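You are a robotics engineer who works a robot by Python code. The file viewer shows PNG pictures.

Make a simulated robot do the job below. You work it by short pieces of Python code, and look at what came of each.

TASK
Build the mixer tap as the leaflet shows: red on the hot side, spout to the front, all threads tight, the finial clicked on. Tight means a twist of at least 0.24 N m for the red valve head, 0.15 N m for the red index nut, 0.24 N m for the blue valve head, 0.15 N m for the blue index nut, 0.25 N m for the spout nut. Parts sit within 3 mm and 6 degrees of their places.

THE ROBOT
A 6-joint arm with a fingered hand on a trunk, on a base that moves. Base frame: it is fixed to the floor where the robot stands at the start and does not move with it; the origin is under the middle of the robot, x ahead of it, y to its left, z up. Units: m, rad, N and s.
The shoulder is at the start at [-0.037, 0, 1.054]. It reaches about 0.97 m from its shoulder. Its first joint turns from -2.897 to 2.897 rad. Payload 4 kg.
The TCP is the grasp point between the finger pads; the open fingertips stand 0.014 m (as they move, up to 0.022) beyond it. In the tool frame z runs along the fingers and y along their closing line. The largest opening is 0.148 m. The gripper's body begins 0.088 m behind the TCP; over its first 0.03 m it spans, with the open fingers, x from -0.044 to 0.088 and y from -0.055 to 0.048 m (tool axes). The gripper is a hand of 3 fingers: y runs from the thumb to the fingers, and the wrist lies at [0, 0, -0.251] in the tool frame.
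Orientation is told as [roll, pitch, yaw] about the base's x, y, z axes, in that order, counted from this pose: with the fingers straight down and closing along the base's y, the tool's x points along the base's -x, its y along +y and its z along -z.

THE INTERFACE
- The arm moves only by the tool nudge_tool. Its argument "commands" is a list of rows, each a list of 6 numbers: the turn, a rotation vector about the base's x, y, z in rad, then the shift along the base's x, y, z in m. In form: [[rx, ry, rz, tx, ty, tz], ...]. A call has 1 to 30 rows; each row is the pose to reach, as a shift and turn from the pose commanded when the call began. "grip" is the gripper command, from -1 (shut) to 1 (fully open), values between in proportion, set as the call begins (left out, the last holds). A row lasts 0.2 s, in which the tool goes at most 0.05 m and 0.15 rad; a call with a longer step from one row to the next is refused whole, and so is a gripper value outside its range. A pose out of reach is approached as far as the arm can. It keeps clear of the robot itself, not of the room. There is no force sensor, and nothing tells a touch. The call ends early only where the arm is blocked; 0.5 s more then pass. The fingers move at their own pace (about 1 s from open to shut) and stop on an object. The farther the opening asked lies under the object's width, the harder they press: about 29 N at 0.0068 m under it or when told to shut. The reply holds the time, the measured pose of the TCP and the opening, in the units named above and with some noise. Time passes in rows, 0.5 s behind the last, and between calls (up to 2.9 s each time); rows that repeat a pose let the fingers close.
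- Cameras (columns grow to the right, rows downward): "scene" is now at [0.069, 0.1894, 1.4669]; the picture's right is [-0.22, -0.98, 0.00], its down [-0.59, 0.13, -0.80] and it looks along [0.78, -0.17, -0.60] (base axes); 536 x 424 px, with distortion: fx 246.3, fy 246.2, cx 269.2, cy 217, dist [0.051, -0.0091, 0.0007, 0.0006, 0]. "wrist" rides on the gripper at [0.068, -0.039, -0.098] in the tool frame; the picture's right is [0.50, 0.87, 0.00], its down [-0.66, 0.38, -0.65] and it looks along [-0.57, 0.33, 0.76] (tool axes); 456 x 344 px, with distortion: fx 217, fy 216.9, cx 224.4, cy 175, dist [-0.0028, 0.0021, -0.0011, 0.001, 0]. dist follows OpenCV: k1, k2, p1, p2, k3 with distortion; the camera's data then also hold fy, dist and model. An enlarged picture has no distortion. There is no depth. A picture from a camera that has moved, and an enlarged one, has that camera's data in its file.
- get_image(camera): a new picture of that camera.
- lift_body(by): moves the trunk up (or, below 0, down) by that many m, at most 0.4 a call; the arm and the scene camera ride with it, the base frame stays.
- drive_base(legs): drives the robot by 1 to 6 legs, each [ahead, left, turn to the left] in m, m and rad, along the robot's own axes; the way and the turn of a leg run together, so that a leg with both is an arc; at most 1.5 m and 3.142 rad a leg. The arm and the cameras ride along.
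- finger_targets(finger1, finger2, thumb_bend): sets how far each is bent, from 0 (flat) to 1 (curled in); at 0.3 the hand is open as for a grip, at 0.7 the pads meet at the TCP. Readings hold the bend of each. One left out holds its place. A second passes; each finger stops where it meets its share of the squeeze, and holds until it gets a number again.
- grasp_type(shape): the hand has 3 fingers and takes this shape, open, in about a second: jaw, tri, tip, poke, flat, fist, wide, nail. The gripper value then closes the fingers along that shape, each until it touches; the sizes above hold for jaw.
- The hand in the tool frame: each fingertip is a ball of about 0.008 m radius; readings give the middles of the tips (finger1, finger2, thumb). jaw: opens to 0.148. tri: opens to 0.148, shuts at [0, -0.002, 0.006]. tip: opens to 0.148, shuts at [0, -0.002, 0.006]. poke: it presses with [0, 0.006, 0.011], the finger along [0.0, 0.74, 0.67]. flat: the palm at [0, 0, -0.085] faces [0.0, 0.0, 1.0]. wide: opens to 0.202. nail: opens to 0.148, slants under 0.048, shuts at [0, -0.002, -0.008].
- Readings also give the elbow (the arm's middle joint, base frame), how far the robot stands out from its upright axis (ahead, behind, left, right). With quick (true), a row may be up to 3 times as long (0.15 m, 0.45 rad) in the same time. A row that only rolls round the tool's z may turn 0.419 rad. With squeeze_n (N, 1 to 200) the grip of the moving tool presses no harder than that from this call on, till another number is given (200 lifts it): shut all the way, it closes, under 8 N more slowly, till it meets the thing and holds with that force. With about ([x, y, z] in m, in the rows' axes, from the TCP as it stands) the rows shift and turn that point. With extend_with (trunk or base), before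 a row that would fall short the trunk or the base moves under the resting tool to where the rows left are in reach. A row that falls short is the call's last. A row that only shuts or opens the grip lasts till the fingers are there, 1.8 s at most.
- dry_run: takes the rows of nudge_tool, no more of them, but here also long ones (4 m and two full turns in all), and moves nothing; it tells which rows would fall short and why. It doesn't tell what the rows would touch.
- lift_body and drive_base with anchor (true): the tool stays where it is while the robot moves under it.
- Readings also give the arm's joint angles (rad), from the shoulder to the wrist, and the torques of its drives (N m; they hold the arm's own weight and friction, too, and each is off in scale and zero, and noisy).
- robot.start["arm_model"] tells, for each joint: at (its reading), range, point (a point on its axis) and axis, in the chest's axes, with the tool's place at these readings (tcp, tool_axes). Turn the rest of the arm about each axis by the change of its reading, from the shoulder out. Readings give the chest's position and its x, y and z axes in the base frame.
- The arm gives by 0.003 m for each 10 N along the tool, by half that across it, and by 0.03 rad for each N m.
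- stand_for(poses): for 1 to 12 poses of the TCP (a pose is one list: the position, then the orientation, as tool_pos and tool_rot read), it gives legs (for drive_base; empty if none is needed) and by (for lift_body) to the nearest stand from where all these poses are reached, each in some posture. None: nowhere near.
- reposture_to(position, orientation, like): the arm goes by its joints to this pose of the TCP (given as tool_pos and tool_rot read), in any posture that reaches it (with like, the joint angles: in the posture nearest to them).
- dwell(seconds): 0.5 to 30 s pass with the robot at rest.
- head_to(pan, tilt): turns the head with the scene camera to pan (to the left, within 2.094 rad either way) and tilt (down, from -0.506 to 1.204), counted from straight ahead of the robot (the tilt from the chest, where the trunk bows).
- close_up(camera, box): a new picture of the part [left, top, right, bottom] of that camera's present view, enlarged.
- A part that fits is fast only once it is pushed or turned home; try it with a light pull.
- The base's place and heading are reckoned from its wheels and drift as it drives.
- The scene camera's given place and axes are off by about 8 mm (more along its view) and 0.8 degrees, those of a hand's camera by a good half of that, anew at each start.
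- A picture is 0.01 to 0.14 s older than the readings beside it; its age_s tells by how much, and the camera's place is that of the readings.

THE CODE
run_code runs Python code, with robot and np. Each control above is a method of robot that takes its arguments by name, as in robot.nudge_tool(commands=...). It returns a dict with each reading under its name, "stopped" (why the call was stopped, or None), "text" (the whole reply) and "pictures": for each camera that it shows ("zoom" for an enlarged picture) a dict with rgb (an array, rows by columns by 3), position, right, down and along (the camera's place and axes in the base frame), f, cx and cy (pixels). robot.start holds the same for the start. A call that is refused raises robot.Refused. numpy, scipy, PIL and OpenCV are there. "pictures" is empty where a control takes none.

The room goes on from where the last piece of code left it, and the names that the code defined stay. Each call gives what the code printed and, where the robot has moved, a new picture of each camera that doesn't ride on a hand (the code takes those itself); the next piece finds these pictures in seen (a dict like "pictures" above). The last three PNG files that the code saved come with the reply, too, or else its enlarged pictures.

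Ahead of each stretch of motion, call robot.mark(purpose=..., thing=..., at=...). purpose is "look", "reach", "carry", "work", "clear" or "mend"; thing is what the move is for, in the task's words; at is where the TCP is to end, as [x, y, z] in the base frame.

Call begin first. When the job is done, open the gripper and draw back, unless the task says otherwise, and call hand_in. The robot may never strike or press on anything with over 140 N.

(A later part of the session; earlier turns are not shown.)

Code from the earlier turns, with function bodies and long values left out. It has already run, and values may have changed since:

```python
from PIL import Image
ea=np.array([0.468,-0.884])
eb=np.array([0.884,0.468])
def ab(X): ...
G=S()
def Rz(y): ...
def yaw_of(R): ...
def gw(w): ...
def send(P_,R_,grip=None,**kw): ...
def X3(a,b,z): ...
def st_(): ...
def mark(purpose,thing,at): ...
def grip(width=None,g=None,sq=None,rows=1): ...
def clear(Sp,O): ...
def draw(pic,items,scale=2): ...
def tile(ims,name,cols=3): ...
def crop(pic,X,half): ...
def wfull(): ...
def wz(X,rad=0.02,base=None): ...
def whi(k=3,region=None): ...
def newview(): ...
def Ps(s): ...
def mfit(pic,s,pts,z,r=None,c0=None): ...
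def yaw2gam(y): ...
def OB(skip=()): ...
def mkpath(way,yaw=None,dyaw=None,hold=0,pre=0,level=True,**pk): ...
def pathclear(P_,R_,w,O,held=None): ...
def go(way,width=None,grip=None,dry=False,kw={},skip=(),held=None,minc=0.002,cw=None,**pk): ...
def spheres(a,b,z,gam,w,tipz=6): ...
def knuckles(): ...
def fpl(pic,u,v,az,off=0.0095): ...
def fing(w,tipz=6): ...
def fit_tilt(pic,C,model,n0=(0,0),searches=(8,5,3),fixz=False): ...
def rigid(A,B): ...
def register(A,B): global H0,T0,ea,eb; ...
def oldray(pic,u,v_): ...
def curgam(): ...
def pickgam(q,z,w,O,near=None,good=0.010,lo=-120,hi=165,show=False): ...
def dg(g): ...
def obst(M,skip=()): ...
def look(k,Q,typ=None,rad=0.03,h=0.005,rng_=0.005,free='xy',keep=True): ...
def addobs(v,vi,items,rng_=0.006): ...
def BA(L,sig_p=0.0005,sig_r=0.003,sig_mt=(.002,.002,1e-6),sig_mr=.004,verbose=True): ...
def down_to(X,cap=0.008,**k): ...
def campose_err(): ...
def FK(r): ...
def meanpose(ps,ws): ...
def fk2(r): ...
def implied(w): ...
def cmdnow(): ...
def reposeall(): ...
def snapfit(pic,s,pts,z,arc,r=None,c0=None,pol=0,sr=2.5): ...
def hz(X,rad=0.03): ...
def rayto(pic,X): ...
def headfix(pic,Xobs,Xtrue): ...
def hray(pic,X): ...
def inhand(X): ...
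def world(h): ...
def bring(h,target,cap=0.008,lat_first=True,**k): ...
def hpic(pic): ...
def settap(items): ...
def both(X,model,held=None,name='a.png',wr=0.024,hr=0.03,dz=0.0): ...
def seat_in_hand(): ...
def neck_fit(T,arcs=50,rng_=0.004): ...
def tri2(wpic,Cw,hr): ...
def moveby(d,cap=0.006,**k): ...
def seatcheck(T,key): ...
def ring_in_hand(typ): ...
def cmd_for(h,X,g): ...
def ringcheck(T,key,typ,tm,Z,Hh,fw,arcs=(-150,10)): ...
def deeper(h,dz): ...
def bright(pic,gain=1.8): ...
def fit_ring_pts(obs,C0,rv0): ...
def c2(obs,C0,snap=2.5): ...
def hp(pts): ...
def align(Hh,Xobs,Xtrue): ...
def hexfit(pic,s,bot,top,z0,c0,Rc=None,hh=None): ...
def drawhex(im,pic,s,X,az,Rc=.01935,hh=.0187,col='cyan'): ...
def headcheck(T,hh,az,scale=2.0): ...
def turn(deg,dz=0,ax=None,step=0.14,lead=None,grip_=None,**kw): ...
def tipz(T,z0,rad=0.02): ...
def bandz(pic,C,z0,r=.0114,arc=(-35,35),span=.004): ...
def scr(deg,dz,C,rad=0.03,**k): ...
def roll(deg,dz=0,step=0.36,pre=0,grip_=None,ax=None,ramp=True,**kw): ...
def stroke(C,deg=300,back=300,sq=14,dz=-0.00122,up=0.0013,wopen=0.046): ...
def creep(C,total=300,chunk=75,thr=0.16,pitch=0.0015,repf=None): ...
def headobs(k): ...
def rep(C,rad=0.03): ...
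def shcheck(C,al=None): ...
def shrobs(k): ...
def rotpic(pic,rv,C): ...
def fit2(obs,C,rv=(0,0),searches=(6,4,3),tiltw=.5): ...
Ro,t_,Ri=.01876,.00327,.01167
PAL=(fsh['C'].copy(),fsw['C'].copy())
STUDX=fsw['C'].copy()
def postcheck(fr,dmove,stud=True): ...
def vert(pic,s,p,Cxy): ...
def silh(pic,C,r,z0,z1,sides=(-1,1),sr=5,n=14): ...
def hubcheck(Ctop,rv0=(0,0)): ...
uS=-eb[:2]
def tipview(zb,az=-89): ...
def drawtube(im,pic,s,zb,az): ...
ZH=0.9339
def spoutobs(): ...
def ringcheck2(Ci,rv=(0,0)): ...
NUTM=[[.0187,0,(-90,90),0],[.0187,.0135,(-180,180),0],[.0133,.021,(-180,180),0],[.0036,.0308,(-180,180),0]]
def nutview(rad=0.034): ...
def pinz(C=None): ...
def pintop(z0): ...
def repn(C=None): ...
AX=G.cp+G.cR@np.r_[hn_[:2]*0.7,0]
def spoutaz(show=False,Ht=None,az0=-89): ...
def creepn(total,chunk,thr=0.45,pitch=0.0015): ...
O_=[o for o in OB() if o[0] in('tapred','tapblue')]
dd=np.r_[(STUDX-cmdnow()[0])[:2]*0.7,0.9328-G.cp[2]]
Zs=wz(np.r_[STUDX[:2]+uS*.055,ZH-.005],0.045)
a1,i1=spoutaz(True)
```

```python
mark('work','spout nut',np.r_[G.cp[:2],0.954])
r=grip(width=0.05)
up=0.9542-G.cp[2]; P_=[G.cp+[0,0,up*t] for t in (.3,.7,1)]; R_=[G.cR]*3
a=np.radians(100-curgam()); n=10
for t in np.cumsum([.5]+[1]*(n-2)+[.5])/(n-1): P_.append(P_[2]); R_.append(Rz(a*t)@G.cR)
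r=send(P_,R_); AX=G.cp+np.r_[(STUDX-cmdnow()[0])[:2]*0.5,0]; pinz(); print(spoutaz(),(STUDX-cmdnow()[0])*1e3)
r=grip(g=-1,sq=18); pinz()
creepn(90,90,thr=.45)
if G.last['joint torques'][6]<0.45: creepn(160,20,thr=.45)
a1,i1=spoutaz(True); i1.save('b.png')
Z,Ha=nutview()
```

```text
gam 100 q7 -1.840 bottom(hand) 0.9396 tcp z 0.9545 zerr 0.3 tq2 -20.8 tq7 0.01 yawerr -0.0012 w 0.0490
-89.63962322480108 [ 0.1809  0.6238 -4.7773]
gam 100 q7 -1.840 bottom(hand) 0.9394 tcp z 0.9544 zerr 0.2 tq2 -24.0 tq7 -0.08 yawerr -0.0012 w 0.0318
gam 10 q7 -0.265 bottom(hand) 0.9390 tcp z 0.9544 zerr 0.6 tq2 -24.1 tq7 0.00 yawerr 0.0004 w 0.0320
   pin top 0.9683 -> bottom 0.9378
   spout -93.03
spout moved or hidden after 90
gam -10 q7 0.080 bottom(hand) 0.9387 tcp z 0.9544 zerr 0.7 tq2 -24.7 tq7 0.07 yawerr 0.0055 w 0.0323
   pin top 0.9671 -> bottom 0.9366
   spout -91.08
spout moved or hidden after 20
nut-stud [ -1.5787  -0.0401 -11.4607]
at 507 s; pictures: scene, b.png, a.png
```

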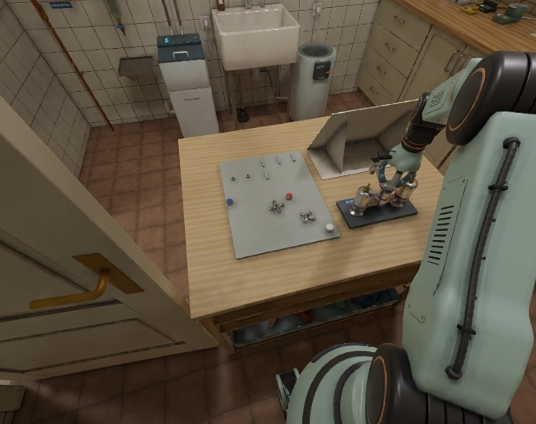

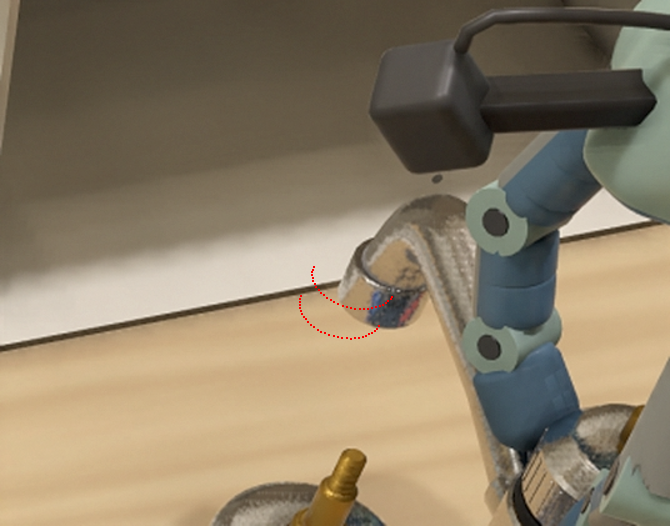

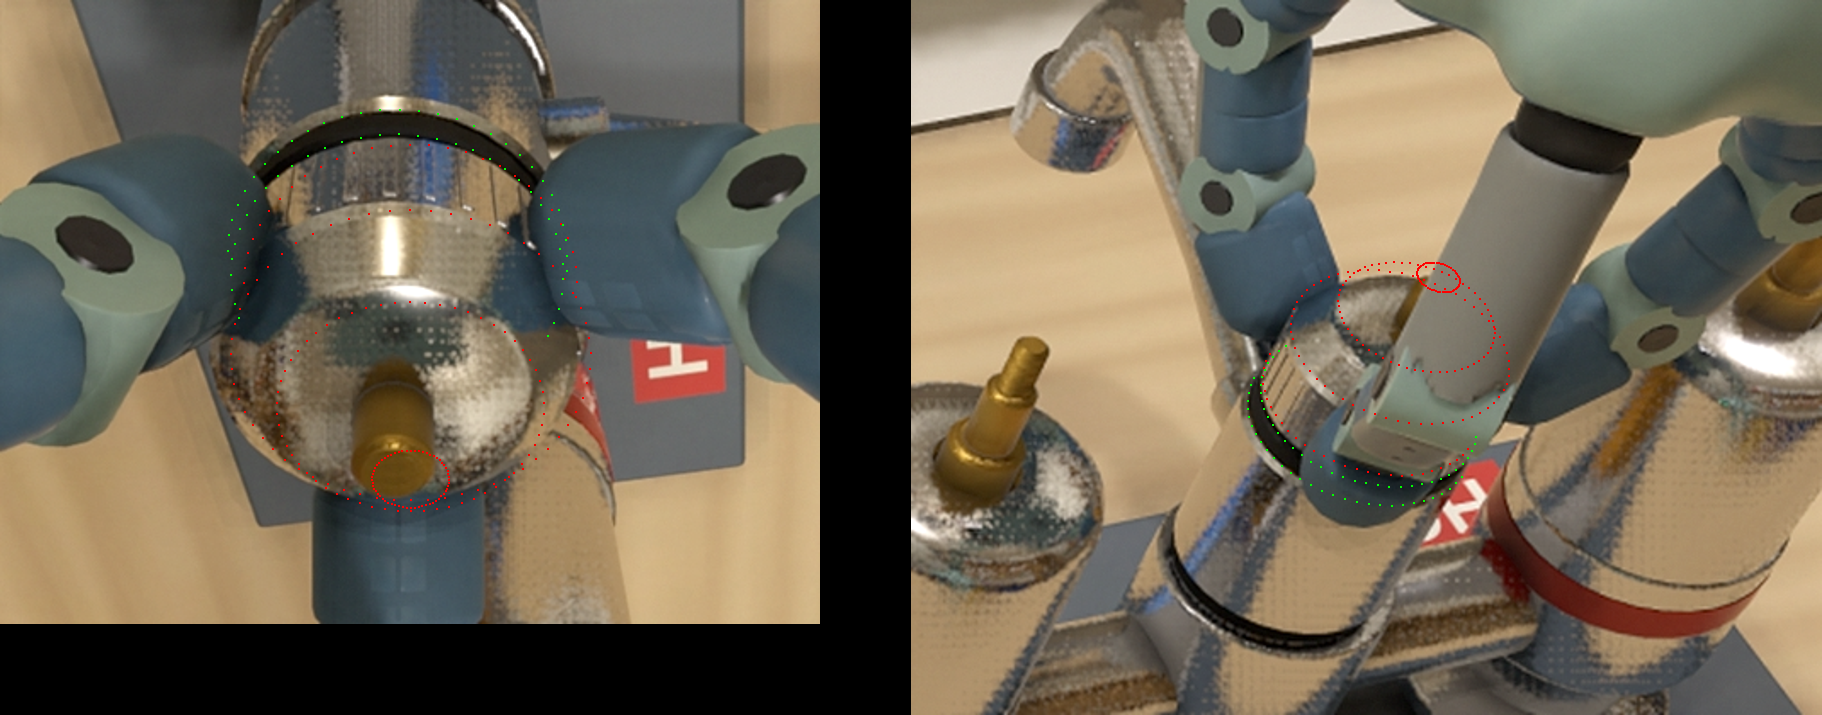

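```python
def spoutaz2(az0,show=False):
    u=np.cos(np.radians(az0))*ea[:2]+np.sin(np.radians(az0))*eb[:2]; Xt=np.r_[STUDX[:2]+.1116*u,0.897]
    Ht=align(hpic(hz(Xt+[0,0,.012],0.035)),*PAL); return draw(bright(Ht,1.3),[(np.r_[STUDX[:2]+.1116*(np.cos(np.radians(a))*ea[:2]+np.sin(np.radians(a))*eb[:2]),0.897],[[.011,0,(-90,90),0]]) for a in(-89,-99,-109)],1.0)
ims=[]
for k in range(6):
    r=roll(-12,dz=-0.00005,ax=AX,step=0.12,ramp=False); pinz(); ims.append(spoutaz2(-97))
    if r['joint torques'][6]>0.42: break
W_=Image.new('RGB',(536*3,421*2))
for i,im_ in enumerate(ims): W_.paste(im_,(536*(i%3),421*(i//3)))
W_.save('b.png')
Z,Ha=nutview()
```

```text
gam -22 q7 0.290 bottom(hand) 0.9390 tcp z 0.9544 zerr 0.7 tq2 -24.1 tq7 0.12 yawerr 0.0010 w 0.0323
gam -34 q7 0.492 bottom(hand) 0.9388 tcp z 0.9542 zerr 0.6 tq2 -25.9 tq7 0.20 yawerr 0.0074 w 0.0324
gam -46 q7 0.712 bottom(hand) 0.9390 tcp z 0.9542 zerr 0.6 tq2 -26.3 tq7 0.26 yawerr 0.0038 w 0.0320
gam -58 q7 0.913 bottom(hand) 0.9391 tcp z 0.9541 zerr 0.6 tq2 -25.1 tq7 0.35 yawerr 0.0083 w 0.0315
gam -70 q7 1.115 bottom(hand) 0.9390 tcp z 0.9542 zerr 0.7 tq2 -24.9 tq7 0.54 yawerr 0.0137 w 0.0316
nut-stud [ -0.5922   2.0157 -11.2033]
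at 511 s; pictures: scene, b.png, a.png
```

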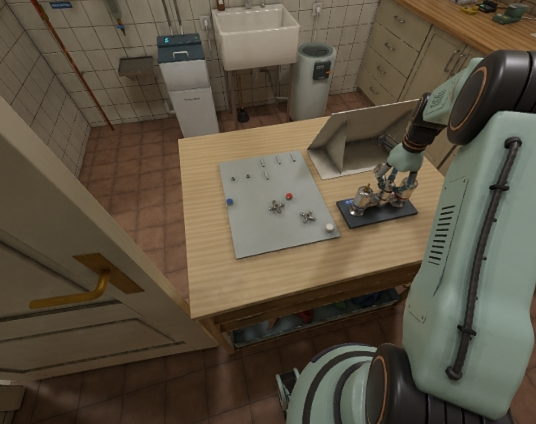

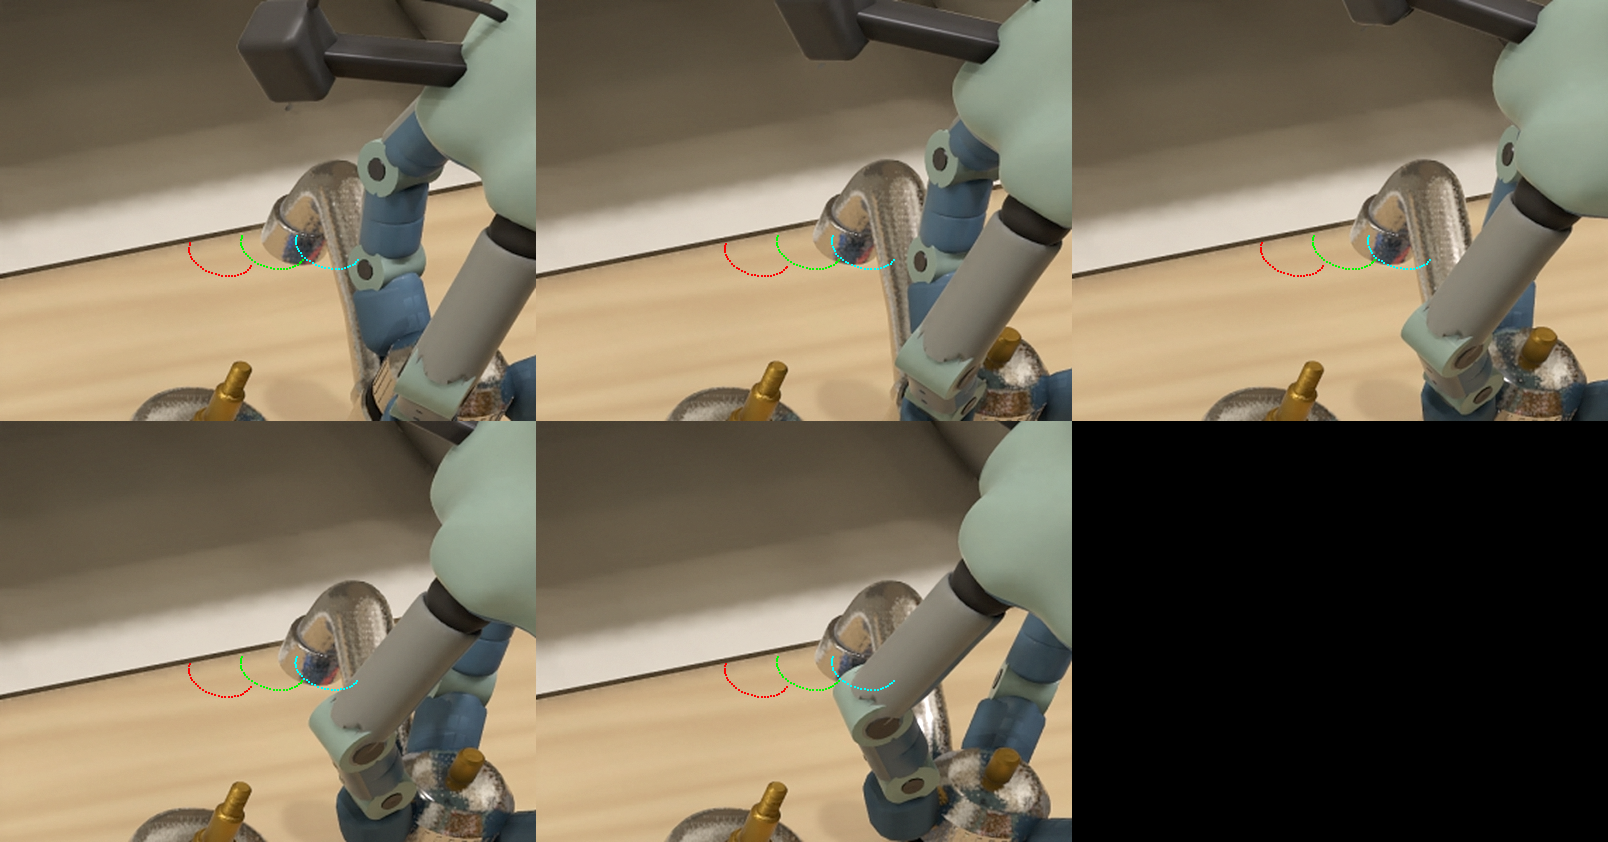

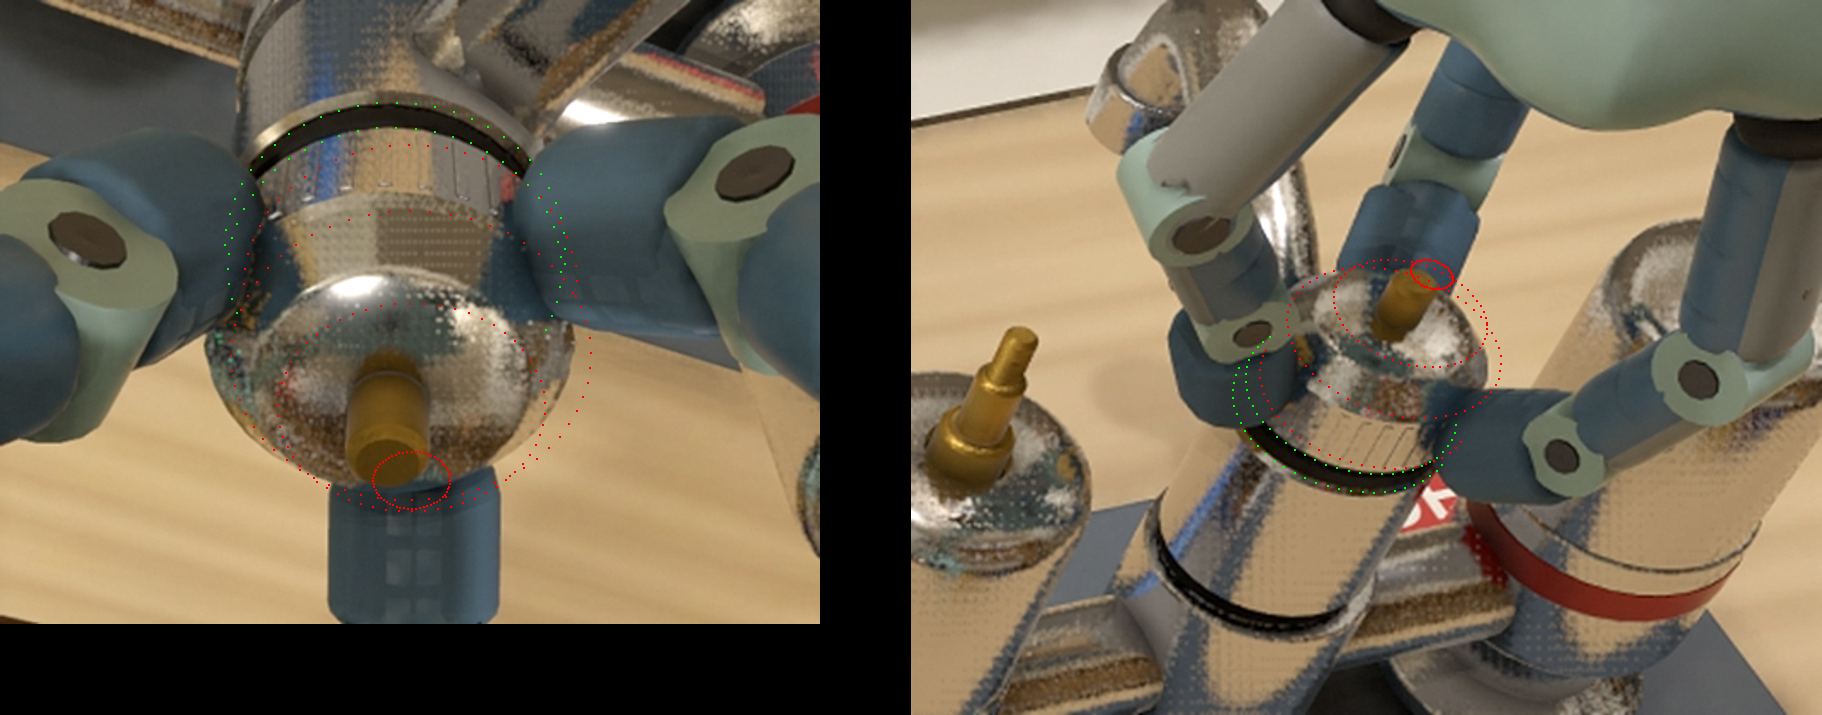

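```python
mark('mend','spout',np.r_[G.cp[:2],0.933])
O_=[o for o in OB() if o[0] in('tapred','tapblue')]
print([round(clear(spheres(*ab(STUDX),0.933,g,.048,6),O_)[0]*1e3,1) for g in(-98,-81)])
r=grip(width=0.048); pinz()
dd=np.r_[(STUDX-cmdnow()[0])[:2]*0.7,0.9335-G.cp[2]]; print(dd*1e3)
a=np.radians(-98-curgam())
P_=[G.cp+dd*[t,t,0] for t in (.25,.5,.75,1)]+[G.cp+dd*[1,1,t] for t in (.25,.6,.88,1)]; R_=[Rz(a*t)@G.cR for t in (.25,.5,.75,1,1,1,1,1)]
r=send(P_,R_); st_()
def spoutpics(az):
    u=np.cos(np.radians(az))*ea[:2]+np.sin(np.radians(az))*eb[:2]
    Zs=wz(np.r_[STUDX[:2]+u*.055,ZH-.005],0.045)
    tile([drawtube(draw(bright(Zs,1.3),[],1.5),Zs,1.5,ZH-.035,az),spoutaz2(-97).resize((670,526))],'b.png')
spoutpics(-106)
```

```text
[np.float64(4.8), np.float64(5.5)]
gam -70 q7 1.129 bottom(hand) 0.9385 tcp z 0.9534 zerr -0.1 tq2 -20.6 tq7 -0.01 yawerr 0.0017 w 0.0485
[  0.1503  -0.4797 -19.9917]
t 515.0 ab [0.3507 0.6076] z 0.9325 err mm [ 1.4722 -0.6031 -1.    ] rot err [-0.0009 -0.0059  0.0064] w 0.0485 bend [0.57, 0.57, 0.57] q [0.578, 0.796, 0.0, 1.379, 0.063, 0.899, 1.613] tq [1.52, -21.17, 0.18, -6.07, 0.1, -0.06, -0.05]
at 515 s; pictures: scene, b.png
```

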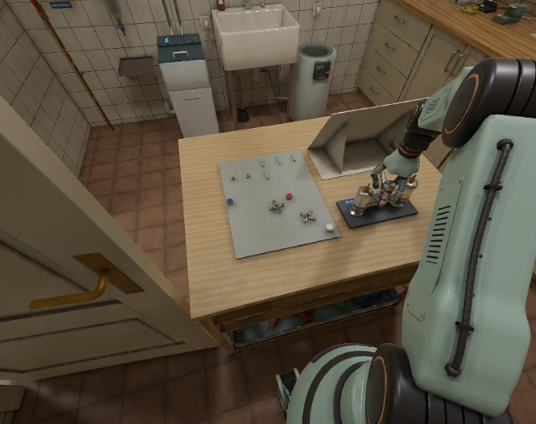

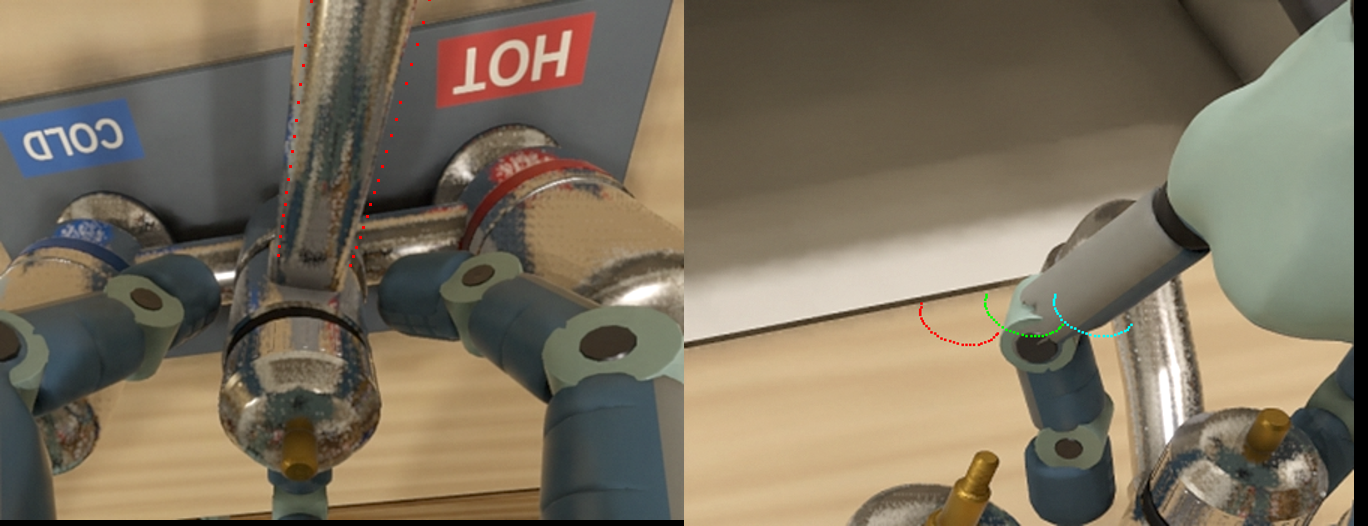

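```python
r=grip(g=-1,sq=20); pinz()
AXH=G.cp+np.r_[(STUDX-cmdnow()[0])[:2]*0.5,0]
r=roll(6.0,step=0.035,ramp=False,ax=AXH); pinz()
spoutpics(-105)
```

```text
gam -98 q7 1.613 bottom(hand) 0.9175 tcp z 0.9321 zerr -1.4 tq2 -21.1 tq7 -0.06 yawerr 0.0064 w 0.0337
gam -92 q7 1.517 bottom(hand) 0.9289 tcp z 0.9428 zerr 9.3 tq2 -7.1 tq7 -0.02 yawerr -0.0033 w 0.0345
at 517 s; pictures: scene, b.png
```

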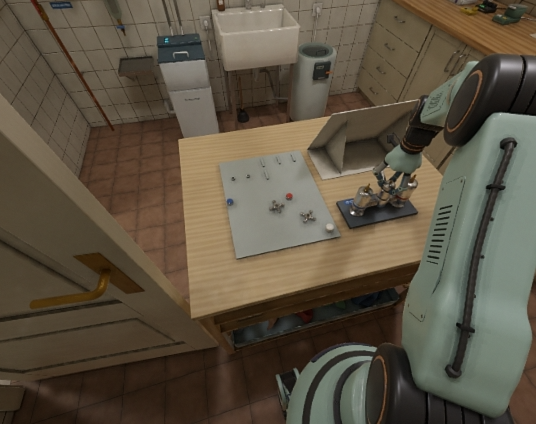

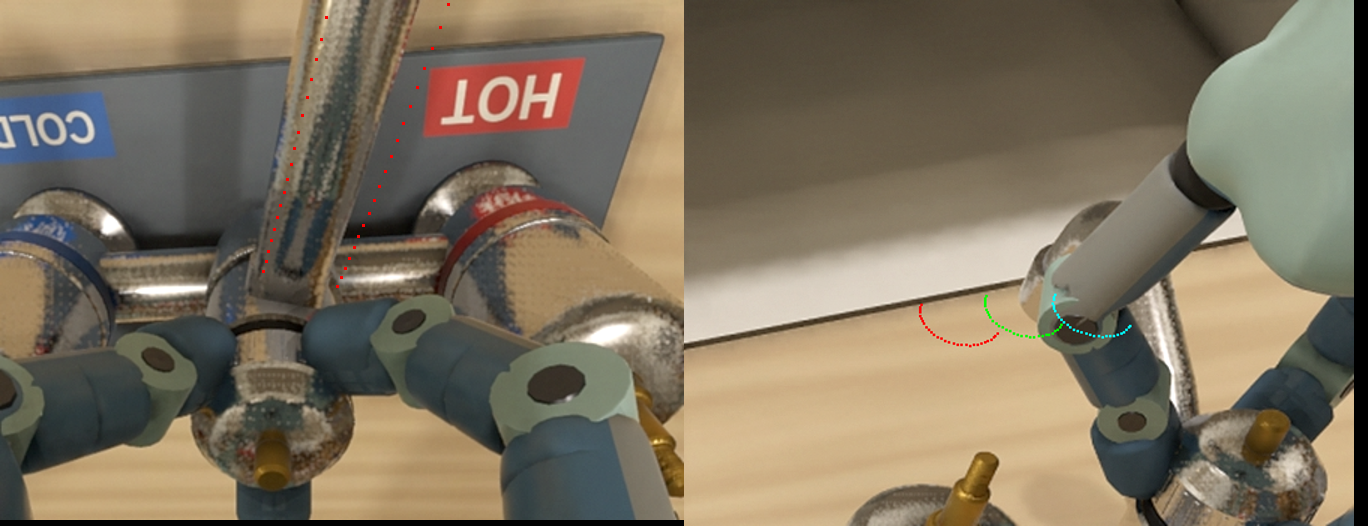

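```python
for l in G.log[-3:]: print({k:l[k] for k in('clock','tool_pos','tool_rot','width','bend','fingertips','joint angles','joint torques','chest position')})
print(G.cp)
Ha=align(hpic(hz(np.r_[STUDX[:2],0.945],0.06)),*PAL); Z=wz(np.r_[STUDX[:2],0.94],0.04)
tile([draw(bright(Z,1.4),[],1.6),draw(bright(Ha,1.3),[],1.8)],'a.png')
```

```text
{'clock': 515.0, 'tool_pos': [0.9846, 0.0062, 0.9325], 'tool_rot': [0.0, -0.006, -0.151], 'width': 0.0485, 'bend': [0.57, 0.57, 0.57], 'fingertips': [[0.0263, 0.015, 0.0055], [-0.0276, 0.0156, 0.0061], [0.0002, -0.0317, 0.0058]], 'joint angles': [0.578, 0.796, 0.0, 1.379, 0.063, 0.899, 1.613], 'joint torques': [1.52, -21.17, 0.18, -6.07, 0.1, -0.06, -0.05], 'chest position': [1.6128, -0.0212, 1.1616]}
{'clock': 516.1, 'tool_pos': [0.9846, 0.006, 0.9321], 'tool_rot': [0.0, -0.006, -0.151], 'width': 0.0337, 'bend': [0.62, 0.61, 0.61], 'fingertips': [[0.0213, 0.0121, 0.0054], [-0.0217, 0.013, 0.0056], [0.0003, -0.0253, 0.0062]], 'joint angles': [0.578, 0.796, 0.0, 1.381, 0.063, 0.897, 1.613], 'joint torques': [1.65, -21.12, 0.11, -6.58, -0.02, -0.06, -0.06], 'chest position': [1.6126, -0.0213, 1.1616]}
{'clock': 517.2, 'tool_pos': [0.9842, 0.0038, 0.9428], 'tool_rot': [-0.003, 0.009, -0.056], 'width': 0.0345, 'bend': [0.66, 0.6, 0.61], 'fingertips': [[0.0178, 0.0068, 0.0007], [-0.0248, 0.0116, 0.0058], [0.0003, -0.0238, 0.0067]], 'joint angles': [0.578, 0.78, 0.0, 1.382, 0.065, 0.901, 1.517], 'joint torques': [1.32, -7.09, 0.12, 1.49, 0.18, 1.6, -0.02], 'chest position': [1.6125, -0.0218, 1.1611]}
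[0.9831 0.0068 0.9335]
at 517 s; pictures: a.png
```

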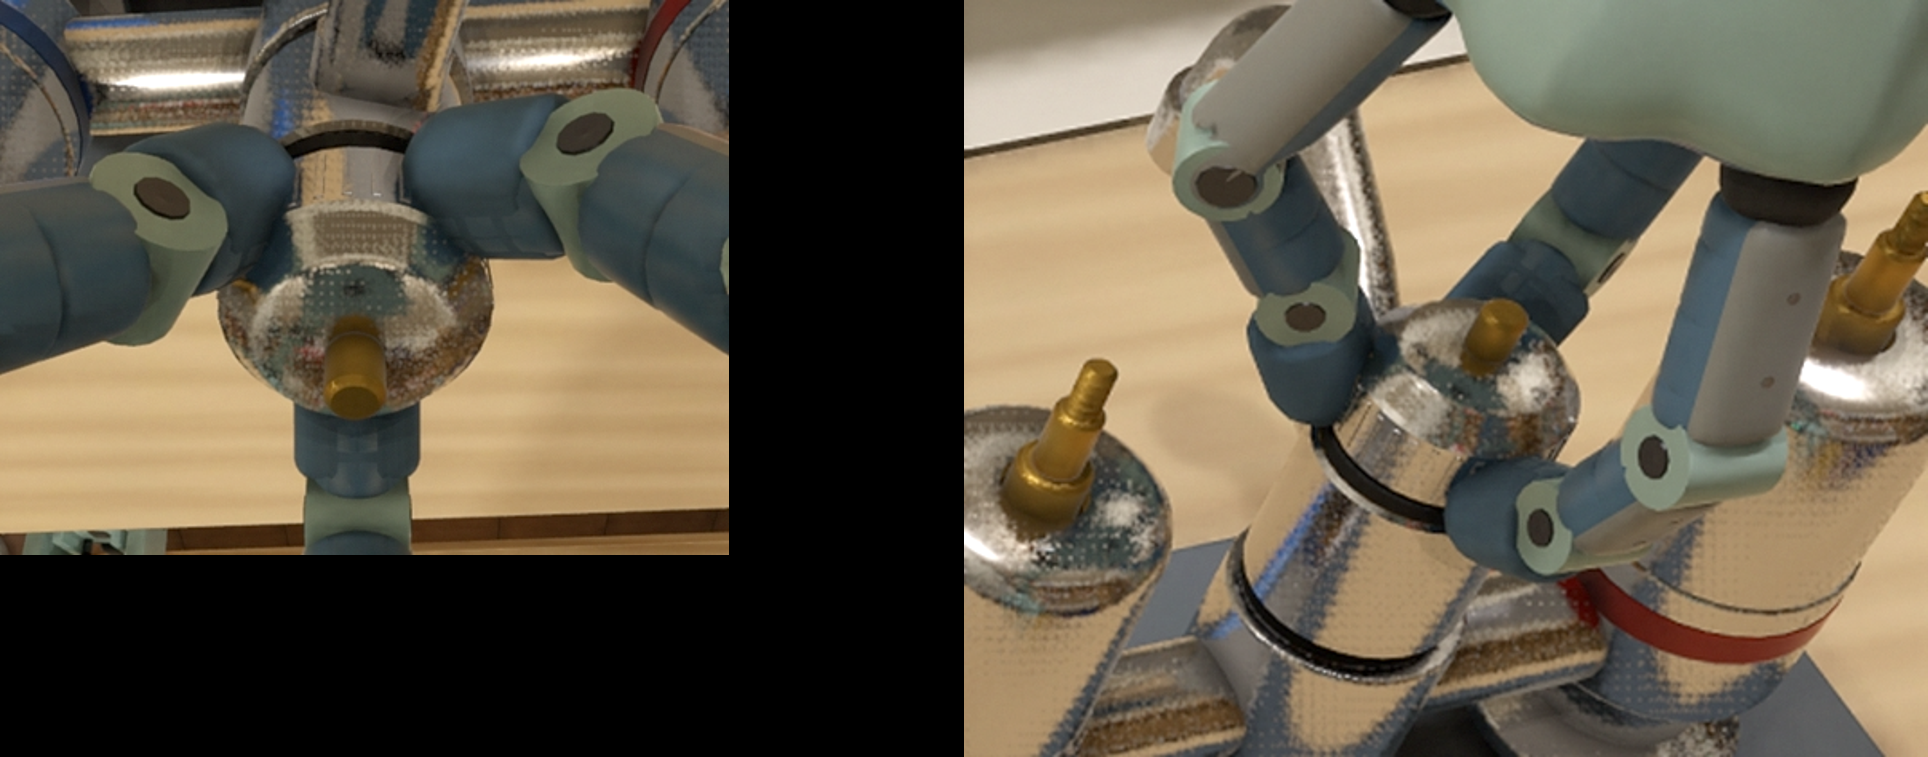

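```python
r=send([G.cp+[0,0,.005],G.cp+[0,0,.009]],[G.cR]*2,gw(0.052)); st_()
Ha=align(hpic(hz(np.r_[STUDX[:2],0.935],0.04)),*PAL); Z=wz(np.r_[STUDX[:2],0.935],0.035)
X=np.r_[STUDX[:2],0.9378]
ring=(np.r_[STUDX[:2],0.9343],[[Ro,t_,(-110,110),0],[.0196,-.0008,(-90,90),0],[.0196,-.0354,(-90,90),0]])
tile([draw(bright(Z,1.4),[(X,NUTM),ring],1.6),draw(bright(Ha,1.3),[(X,NUTM),ring],1.8)],'a.png')
spoutpics(-103)
```

```text
t 518.4 ab [0.3504 0.6094] z 0.945 err mm [2.8539 0.6136 2.5   ] rot err [ 0.001  -0.0001  0.0007] w 0.0529 bend [0.58, 0.56, 0.56] q [0.578, 0.775, 0.0, 1.386, 0.061, 0.908, 1.511] tq [1.27, -21.2, 0.21, -5.93, 0.12, -0.07, -0.08]
at 518 s; pictures: scene, a.png, b.png
```

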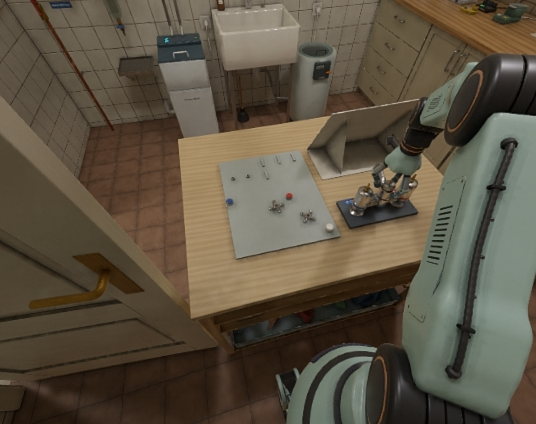

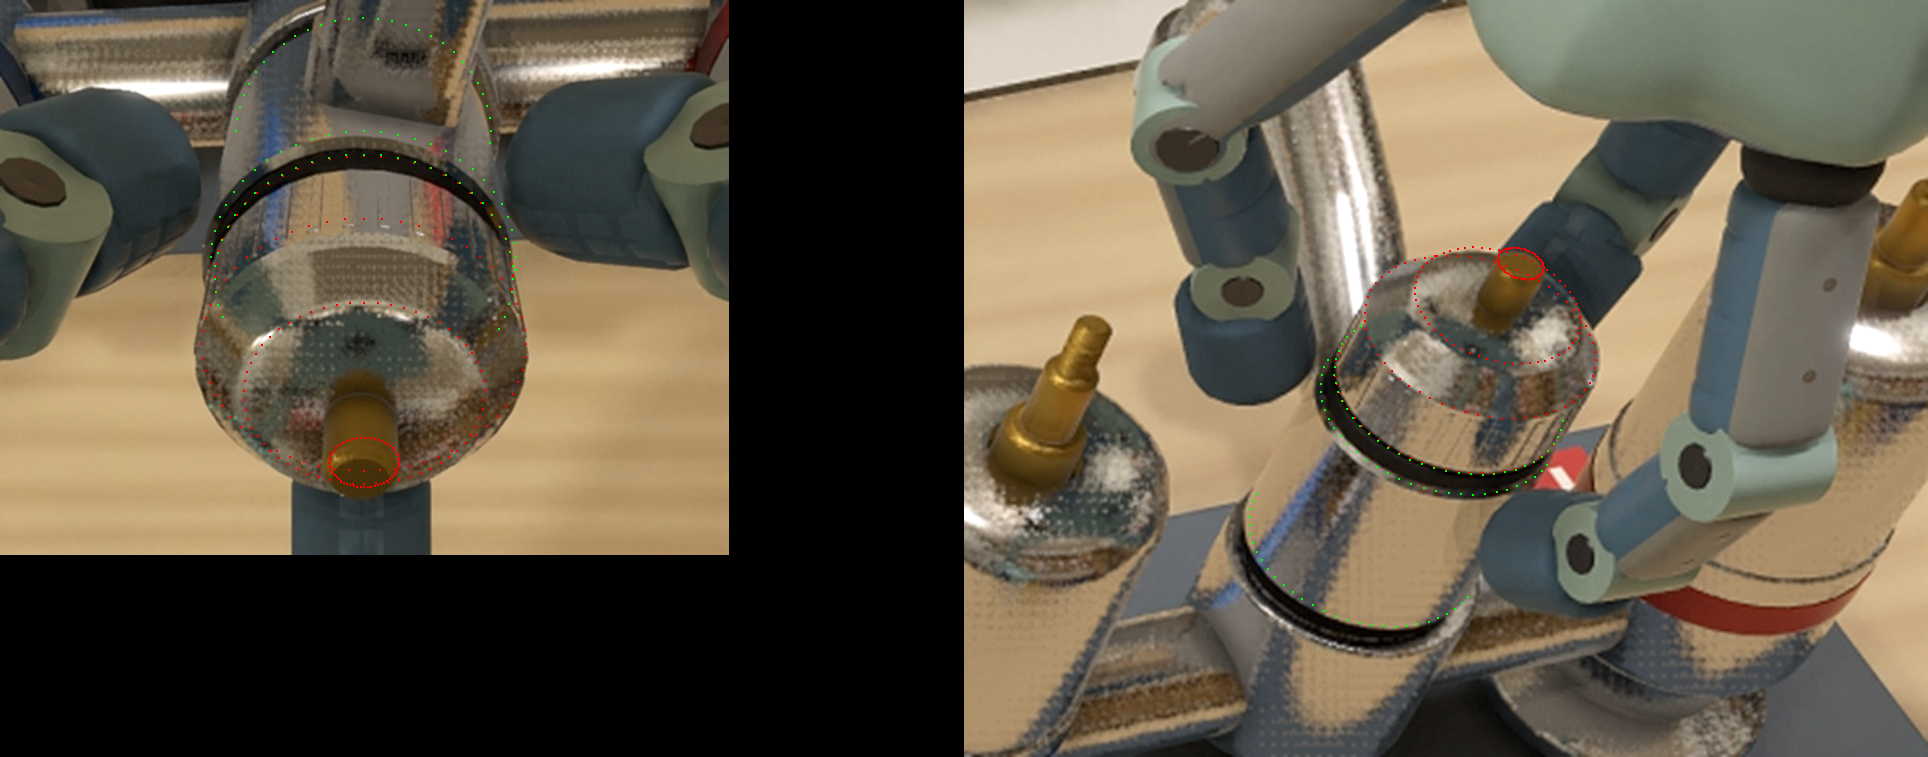

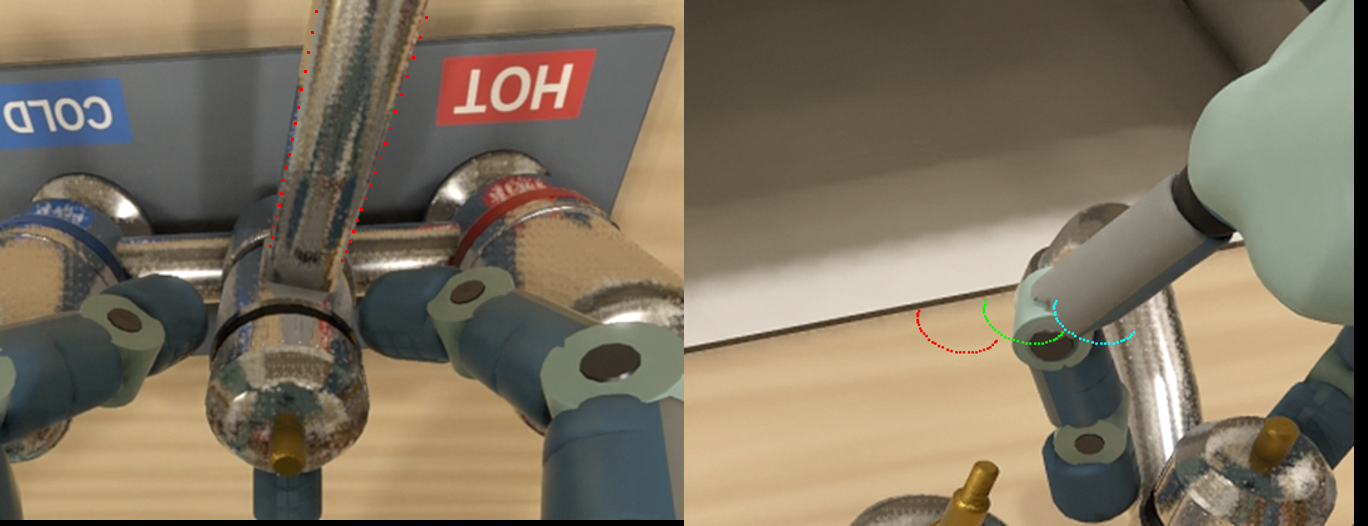

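```python
qp=ab(STUDX)
def spoutobs(az=-89):
    u=np.array([np.cos(np.radians(az)),np.sin(np.radians(az))]); q=ab(STUDX)
    return [('spout',*q,.02,ZH),('nut',*q,.019,.9515),('nut',*q,.0165,.956),('nut',*q,.0135,.960),('nut',*q,.004,.9695)]+[('spout',*(q+u*t*1e-3),.0095,ZH-.035+(np.interp(t,[22,34,48,70,91,102,111],[19,24,29.2,33.5,37,35.4,22])+9.5)*1e-3) for t in range(22,113,6)]
G.extra=[o for o in G.extra if o[0] not in('spout','nut')]+spoutobs(-102.5)
S0=X3(qp[0]-.003,qp[1]-.077,0.940)
way=[(np.r_[G.cp[:2],0.984],0.018),(np.r_[S0[:2],0.984],0.03),(S0,0.014)]
mark('mend','spout',X3(qp[0]+.022,qp[1]-.080,0.940))
r=go(way,dyaw=dg(-120),yaw_seg=[1],width=0.06,blend=0.015,minc=0.001,vend=0.004); st_()
def spoutpics2(az):
    u=np.cos(np.radians(az))*ea[:2]+np.sin(np.radians(az))*eb[:2]
    Zs=wz(np.r_[STUDX[:2]+u*.06,ZH-.005],0.06)
    a=drawtube(draw(bright(Zs,1.3),[(np.r_[STUDX[:2],0.9378],NUTM[1:]),(np.r_[STUDX[:2]+u*.1116,0.8985],[[.011,0,(-90,90),0]])],1.6),Zs,1.6,ZH-.035,az)
    tile([a,spoutaz2(-97).resize((670,526))],'b.png')
spoutpics2(-102.5)
```

```text
rows 10 clear -1.6 mm ('nut', 4) 
Traceback (most recent call last):
  File "code233", line 9, in <module>
    r=go(way,dyaw=dg(-120),yaw_seg=[1],width=0.06,blend=0.015,minc=0.001,vend=0.004); st_()
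  File "code46", line 33, in go
    if c[0]<minc or not t.startswith('every'): raise RuntimeError('path refused by my own check')
                                               ^^^^^^^^^^^^^^^^^^^^^^^^^^^^^^^^^^^^^^^^^^^^^^^^^^
RuntimeError: path refused by my own check
at 518 s; pictures: scene
```

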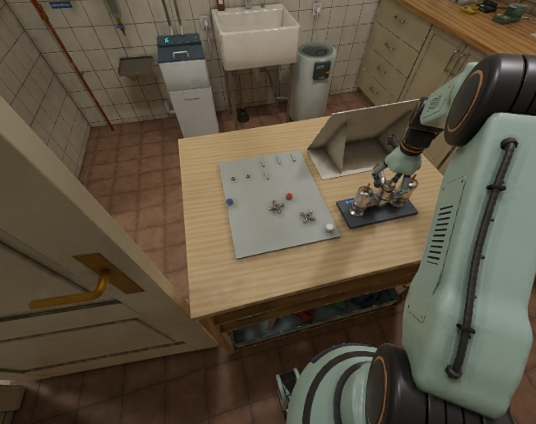

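```python
way=[(np.r_[G.cp[:2],0.993],0.018),(np.r_[S0[:2],0.990],0.03),(S0,0.014)]
r=go(way,dyaw=dg(-120),yaw_seg=[1],width=0.06,blend=0.012,minc=0.001,vend=0.004); st_()
def spoutpics2(az):
    u=np.cos(np.radians(az))*ea[:2]+np.sin(np.radians(az))*eb[:2]
    Zs=wz(np.r_[STUDX[:2]+u*.06,ZH-.005],0.06)
    a=drawtube(draw(bright(Zs,1.3),[(np.r_[STUDX[:2],0.9378],NUTM[1:]),(np.r_[STUDX[:2]+u*.1116,0.8985],[[.011,0,(-90,90),0]])],1.6),Zs,1.6,ZH-.035,az)
    tile([a,spoutaz2(-97).resize((670,526))],'b.png')
spoutpics2(-102.5)
```

```text
rows 11 clear 5.0 mm ('spout', 9) 
t 521.0 ab [0.3504 0.531 ] z 0.9387 err mm [ 1.1525 -2.0086 -1.3   ] rot err [-0.0024 -0.0021 -0.0006] w 0.0607 bend [0.54, 0.54, 0.54] q [0.518, 0.967, 0.0, 0.998, 0.051, 1.101, 2.077] tq [1.4, -23.57, 0.15, -6.59, 0.05, -0.05, -0.02]
at 521 s; pictures: scene, b.png
```

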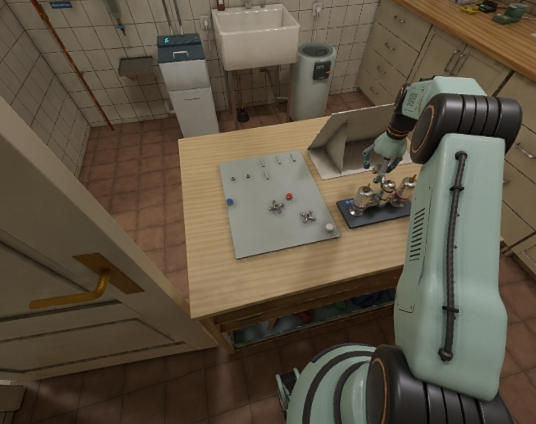

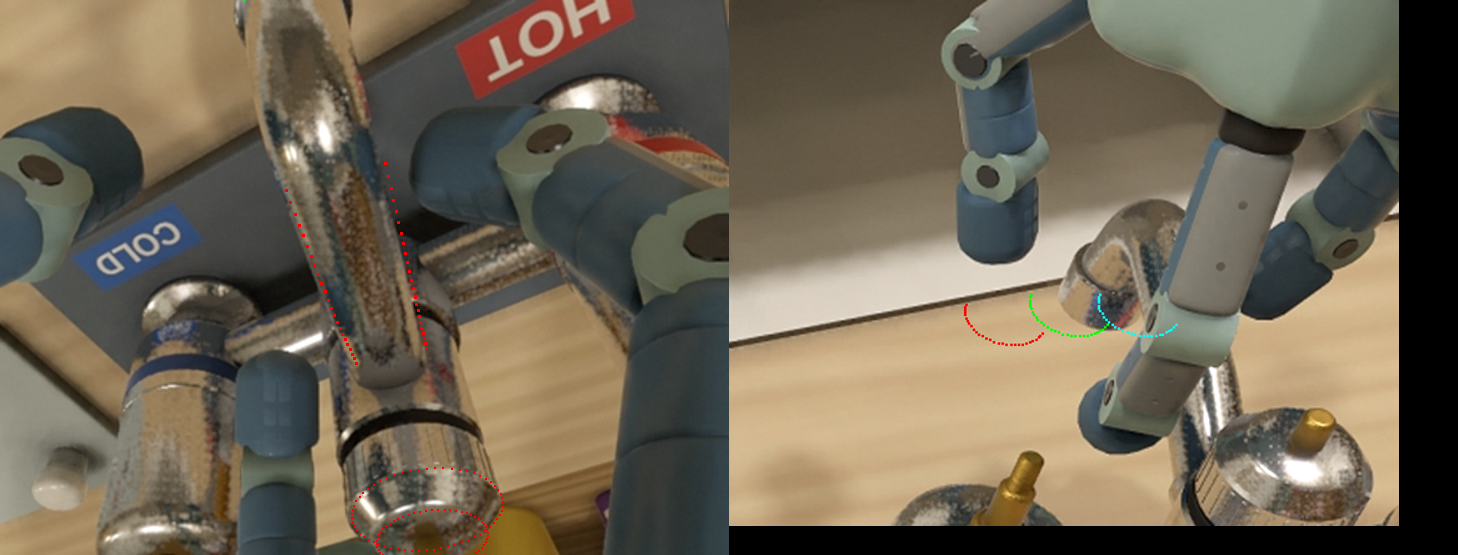

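```python
EA=np.r_[ea[:2],0]; EB=np.r_[eb[:2],0]
d=EA*.010-EB*.0012
r=send([G.cp+d*t for t in (.2,.4,.55,.7,.85,1)],[G.cR]*6); st_(); print(r['fingertips'])
spoutpics2(-99)
```

```text
t 522.7 ab [0.3568 0.5304] z 0.9416 err mm [-0.043   1.4206  1.6   ] rot err [-0.0014 -0.0003 -0.0006] w 0.0616 bend [0.52, 0.54, 0.54] q [0.504, 0.955, 0.0, 1.019, 0.049, 1.091, 2.089] tq [0.28, -22.69, 0.17, -6.26, 0.29, 0.18, 0.02]
[[0.0357, 0.0204, 0.0065], [-0.0329, 0.0186, 0.006], [0.0001, -0.0381, 0.0061]]
at 523 s; pictures: scene, b.png
```

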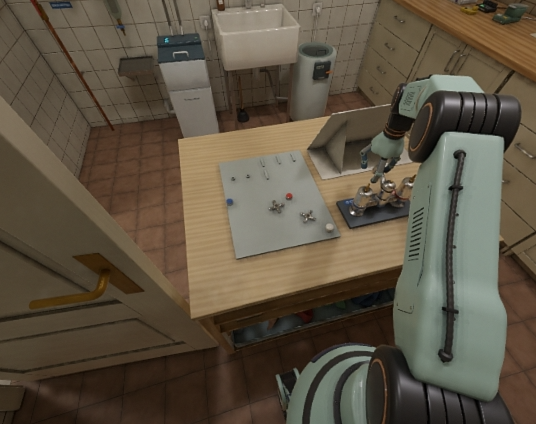

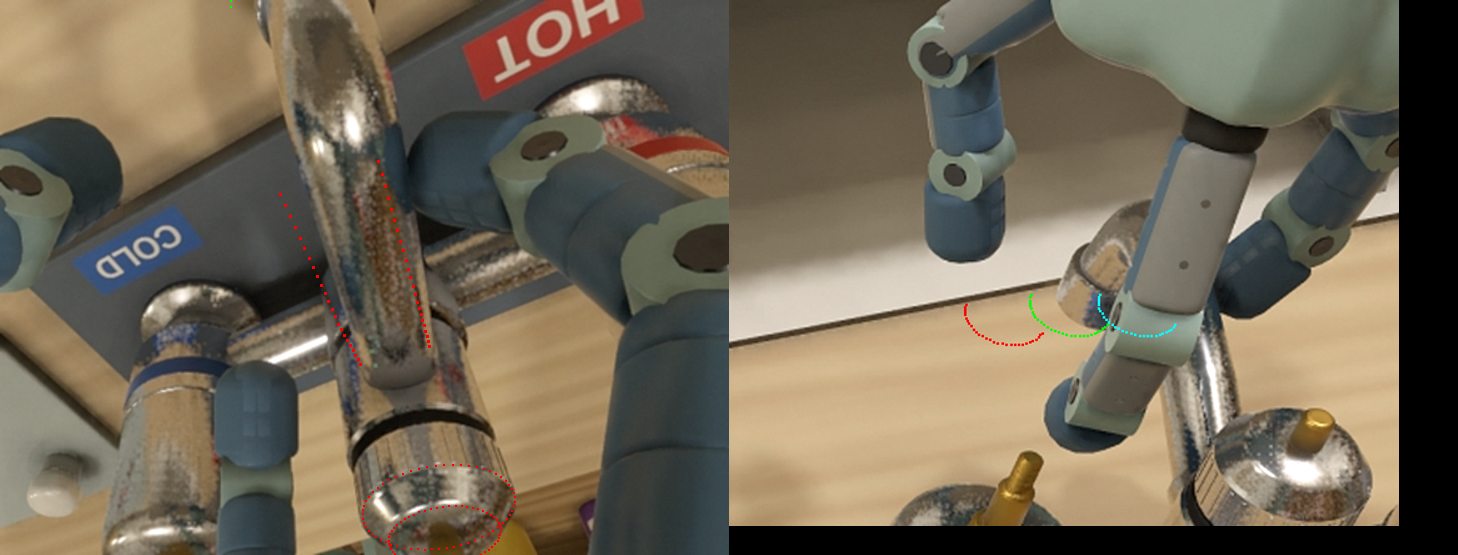

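```python
d=EA*.006-EB*.0006
r=send([G.cp+d*t for t in (.25,.5,.75,1)],[G.cR]*4); st_(); print(r['fingertips'])
spoutpics2(-99)
```

```text
t 524.0 ab [0.3616 0.5315] z 0.9419 err mm [0.8747 3.26   1.9   ] rot err [ 0.0022 -0.0002  0.0014] w 0.0621 bend [0.51, 0.54, 0.54] q [0.497, 0.946, 0.0, 1.04, 0.045, 1.079, 2.098] tq [-2.53, -21.32, 0.15, -5.65, 1.17, 0.78, 0.03]
[[0.0366, 0.0205, 0.006], [-0.0329, 0.0186, 0.006], [0.0001, -0.0381, 0.0061]]
at 524 s; pictures: scene, b.png
```

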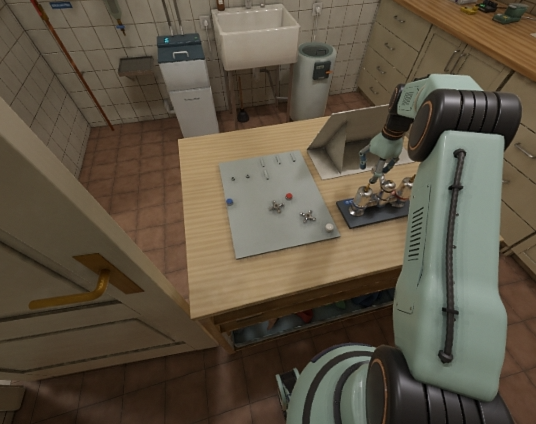

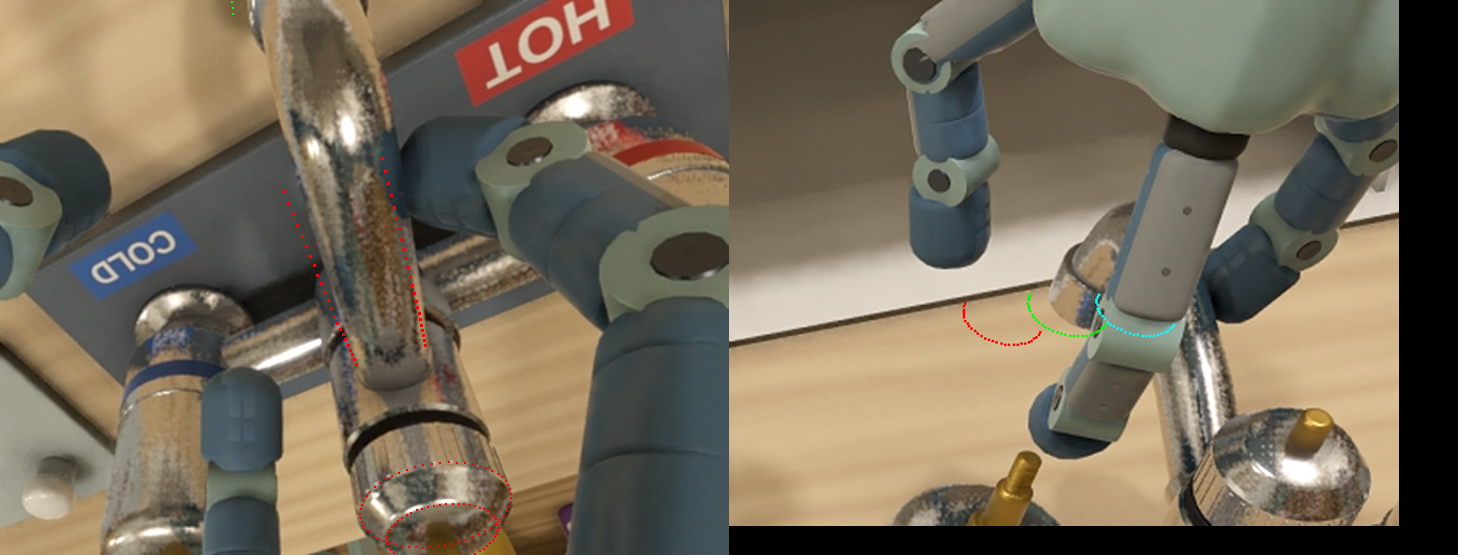

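```python
mark('mend','spout nut',np.r_[STUDX[:2],0.954])
N0=np.r_[STUDX[:2]+[-.0012,.0003],0.9542]
way=[(G.cp-EA*.012+[0,0,.003],0.008),(np.r_[(G.cp-EA*.014)[:2],0.993],0.02),(np.r_[N0[:2],0.993],0.03),(N0,0.012)]
r=go(way,dyaw=dg(-145),yaw_seg=[2],blend=0.010,minc=-0.02,vend=0.004,dry=True)
P_,R_=mkpath(way,dyaw=dg(-145),yaw_seg=[2],blend=0.010,vend=0.004)
print([round(clear(spheres(*ab(p),p[2],yaw2gam(yaw_of(R)),.06,7),OB())[0]*1e3) for p,R in zip(P_,R_)])
```

```text
rows 11 clear -7.5 mm ('spout', 0) 
[-3, 2, 17, 31, 24, 19, 22, 22, 15, 9, 2]
at 524 s; pictures: scene
```

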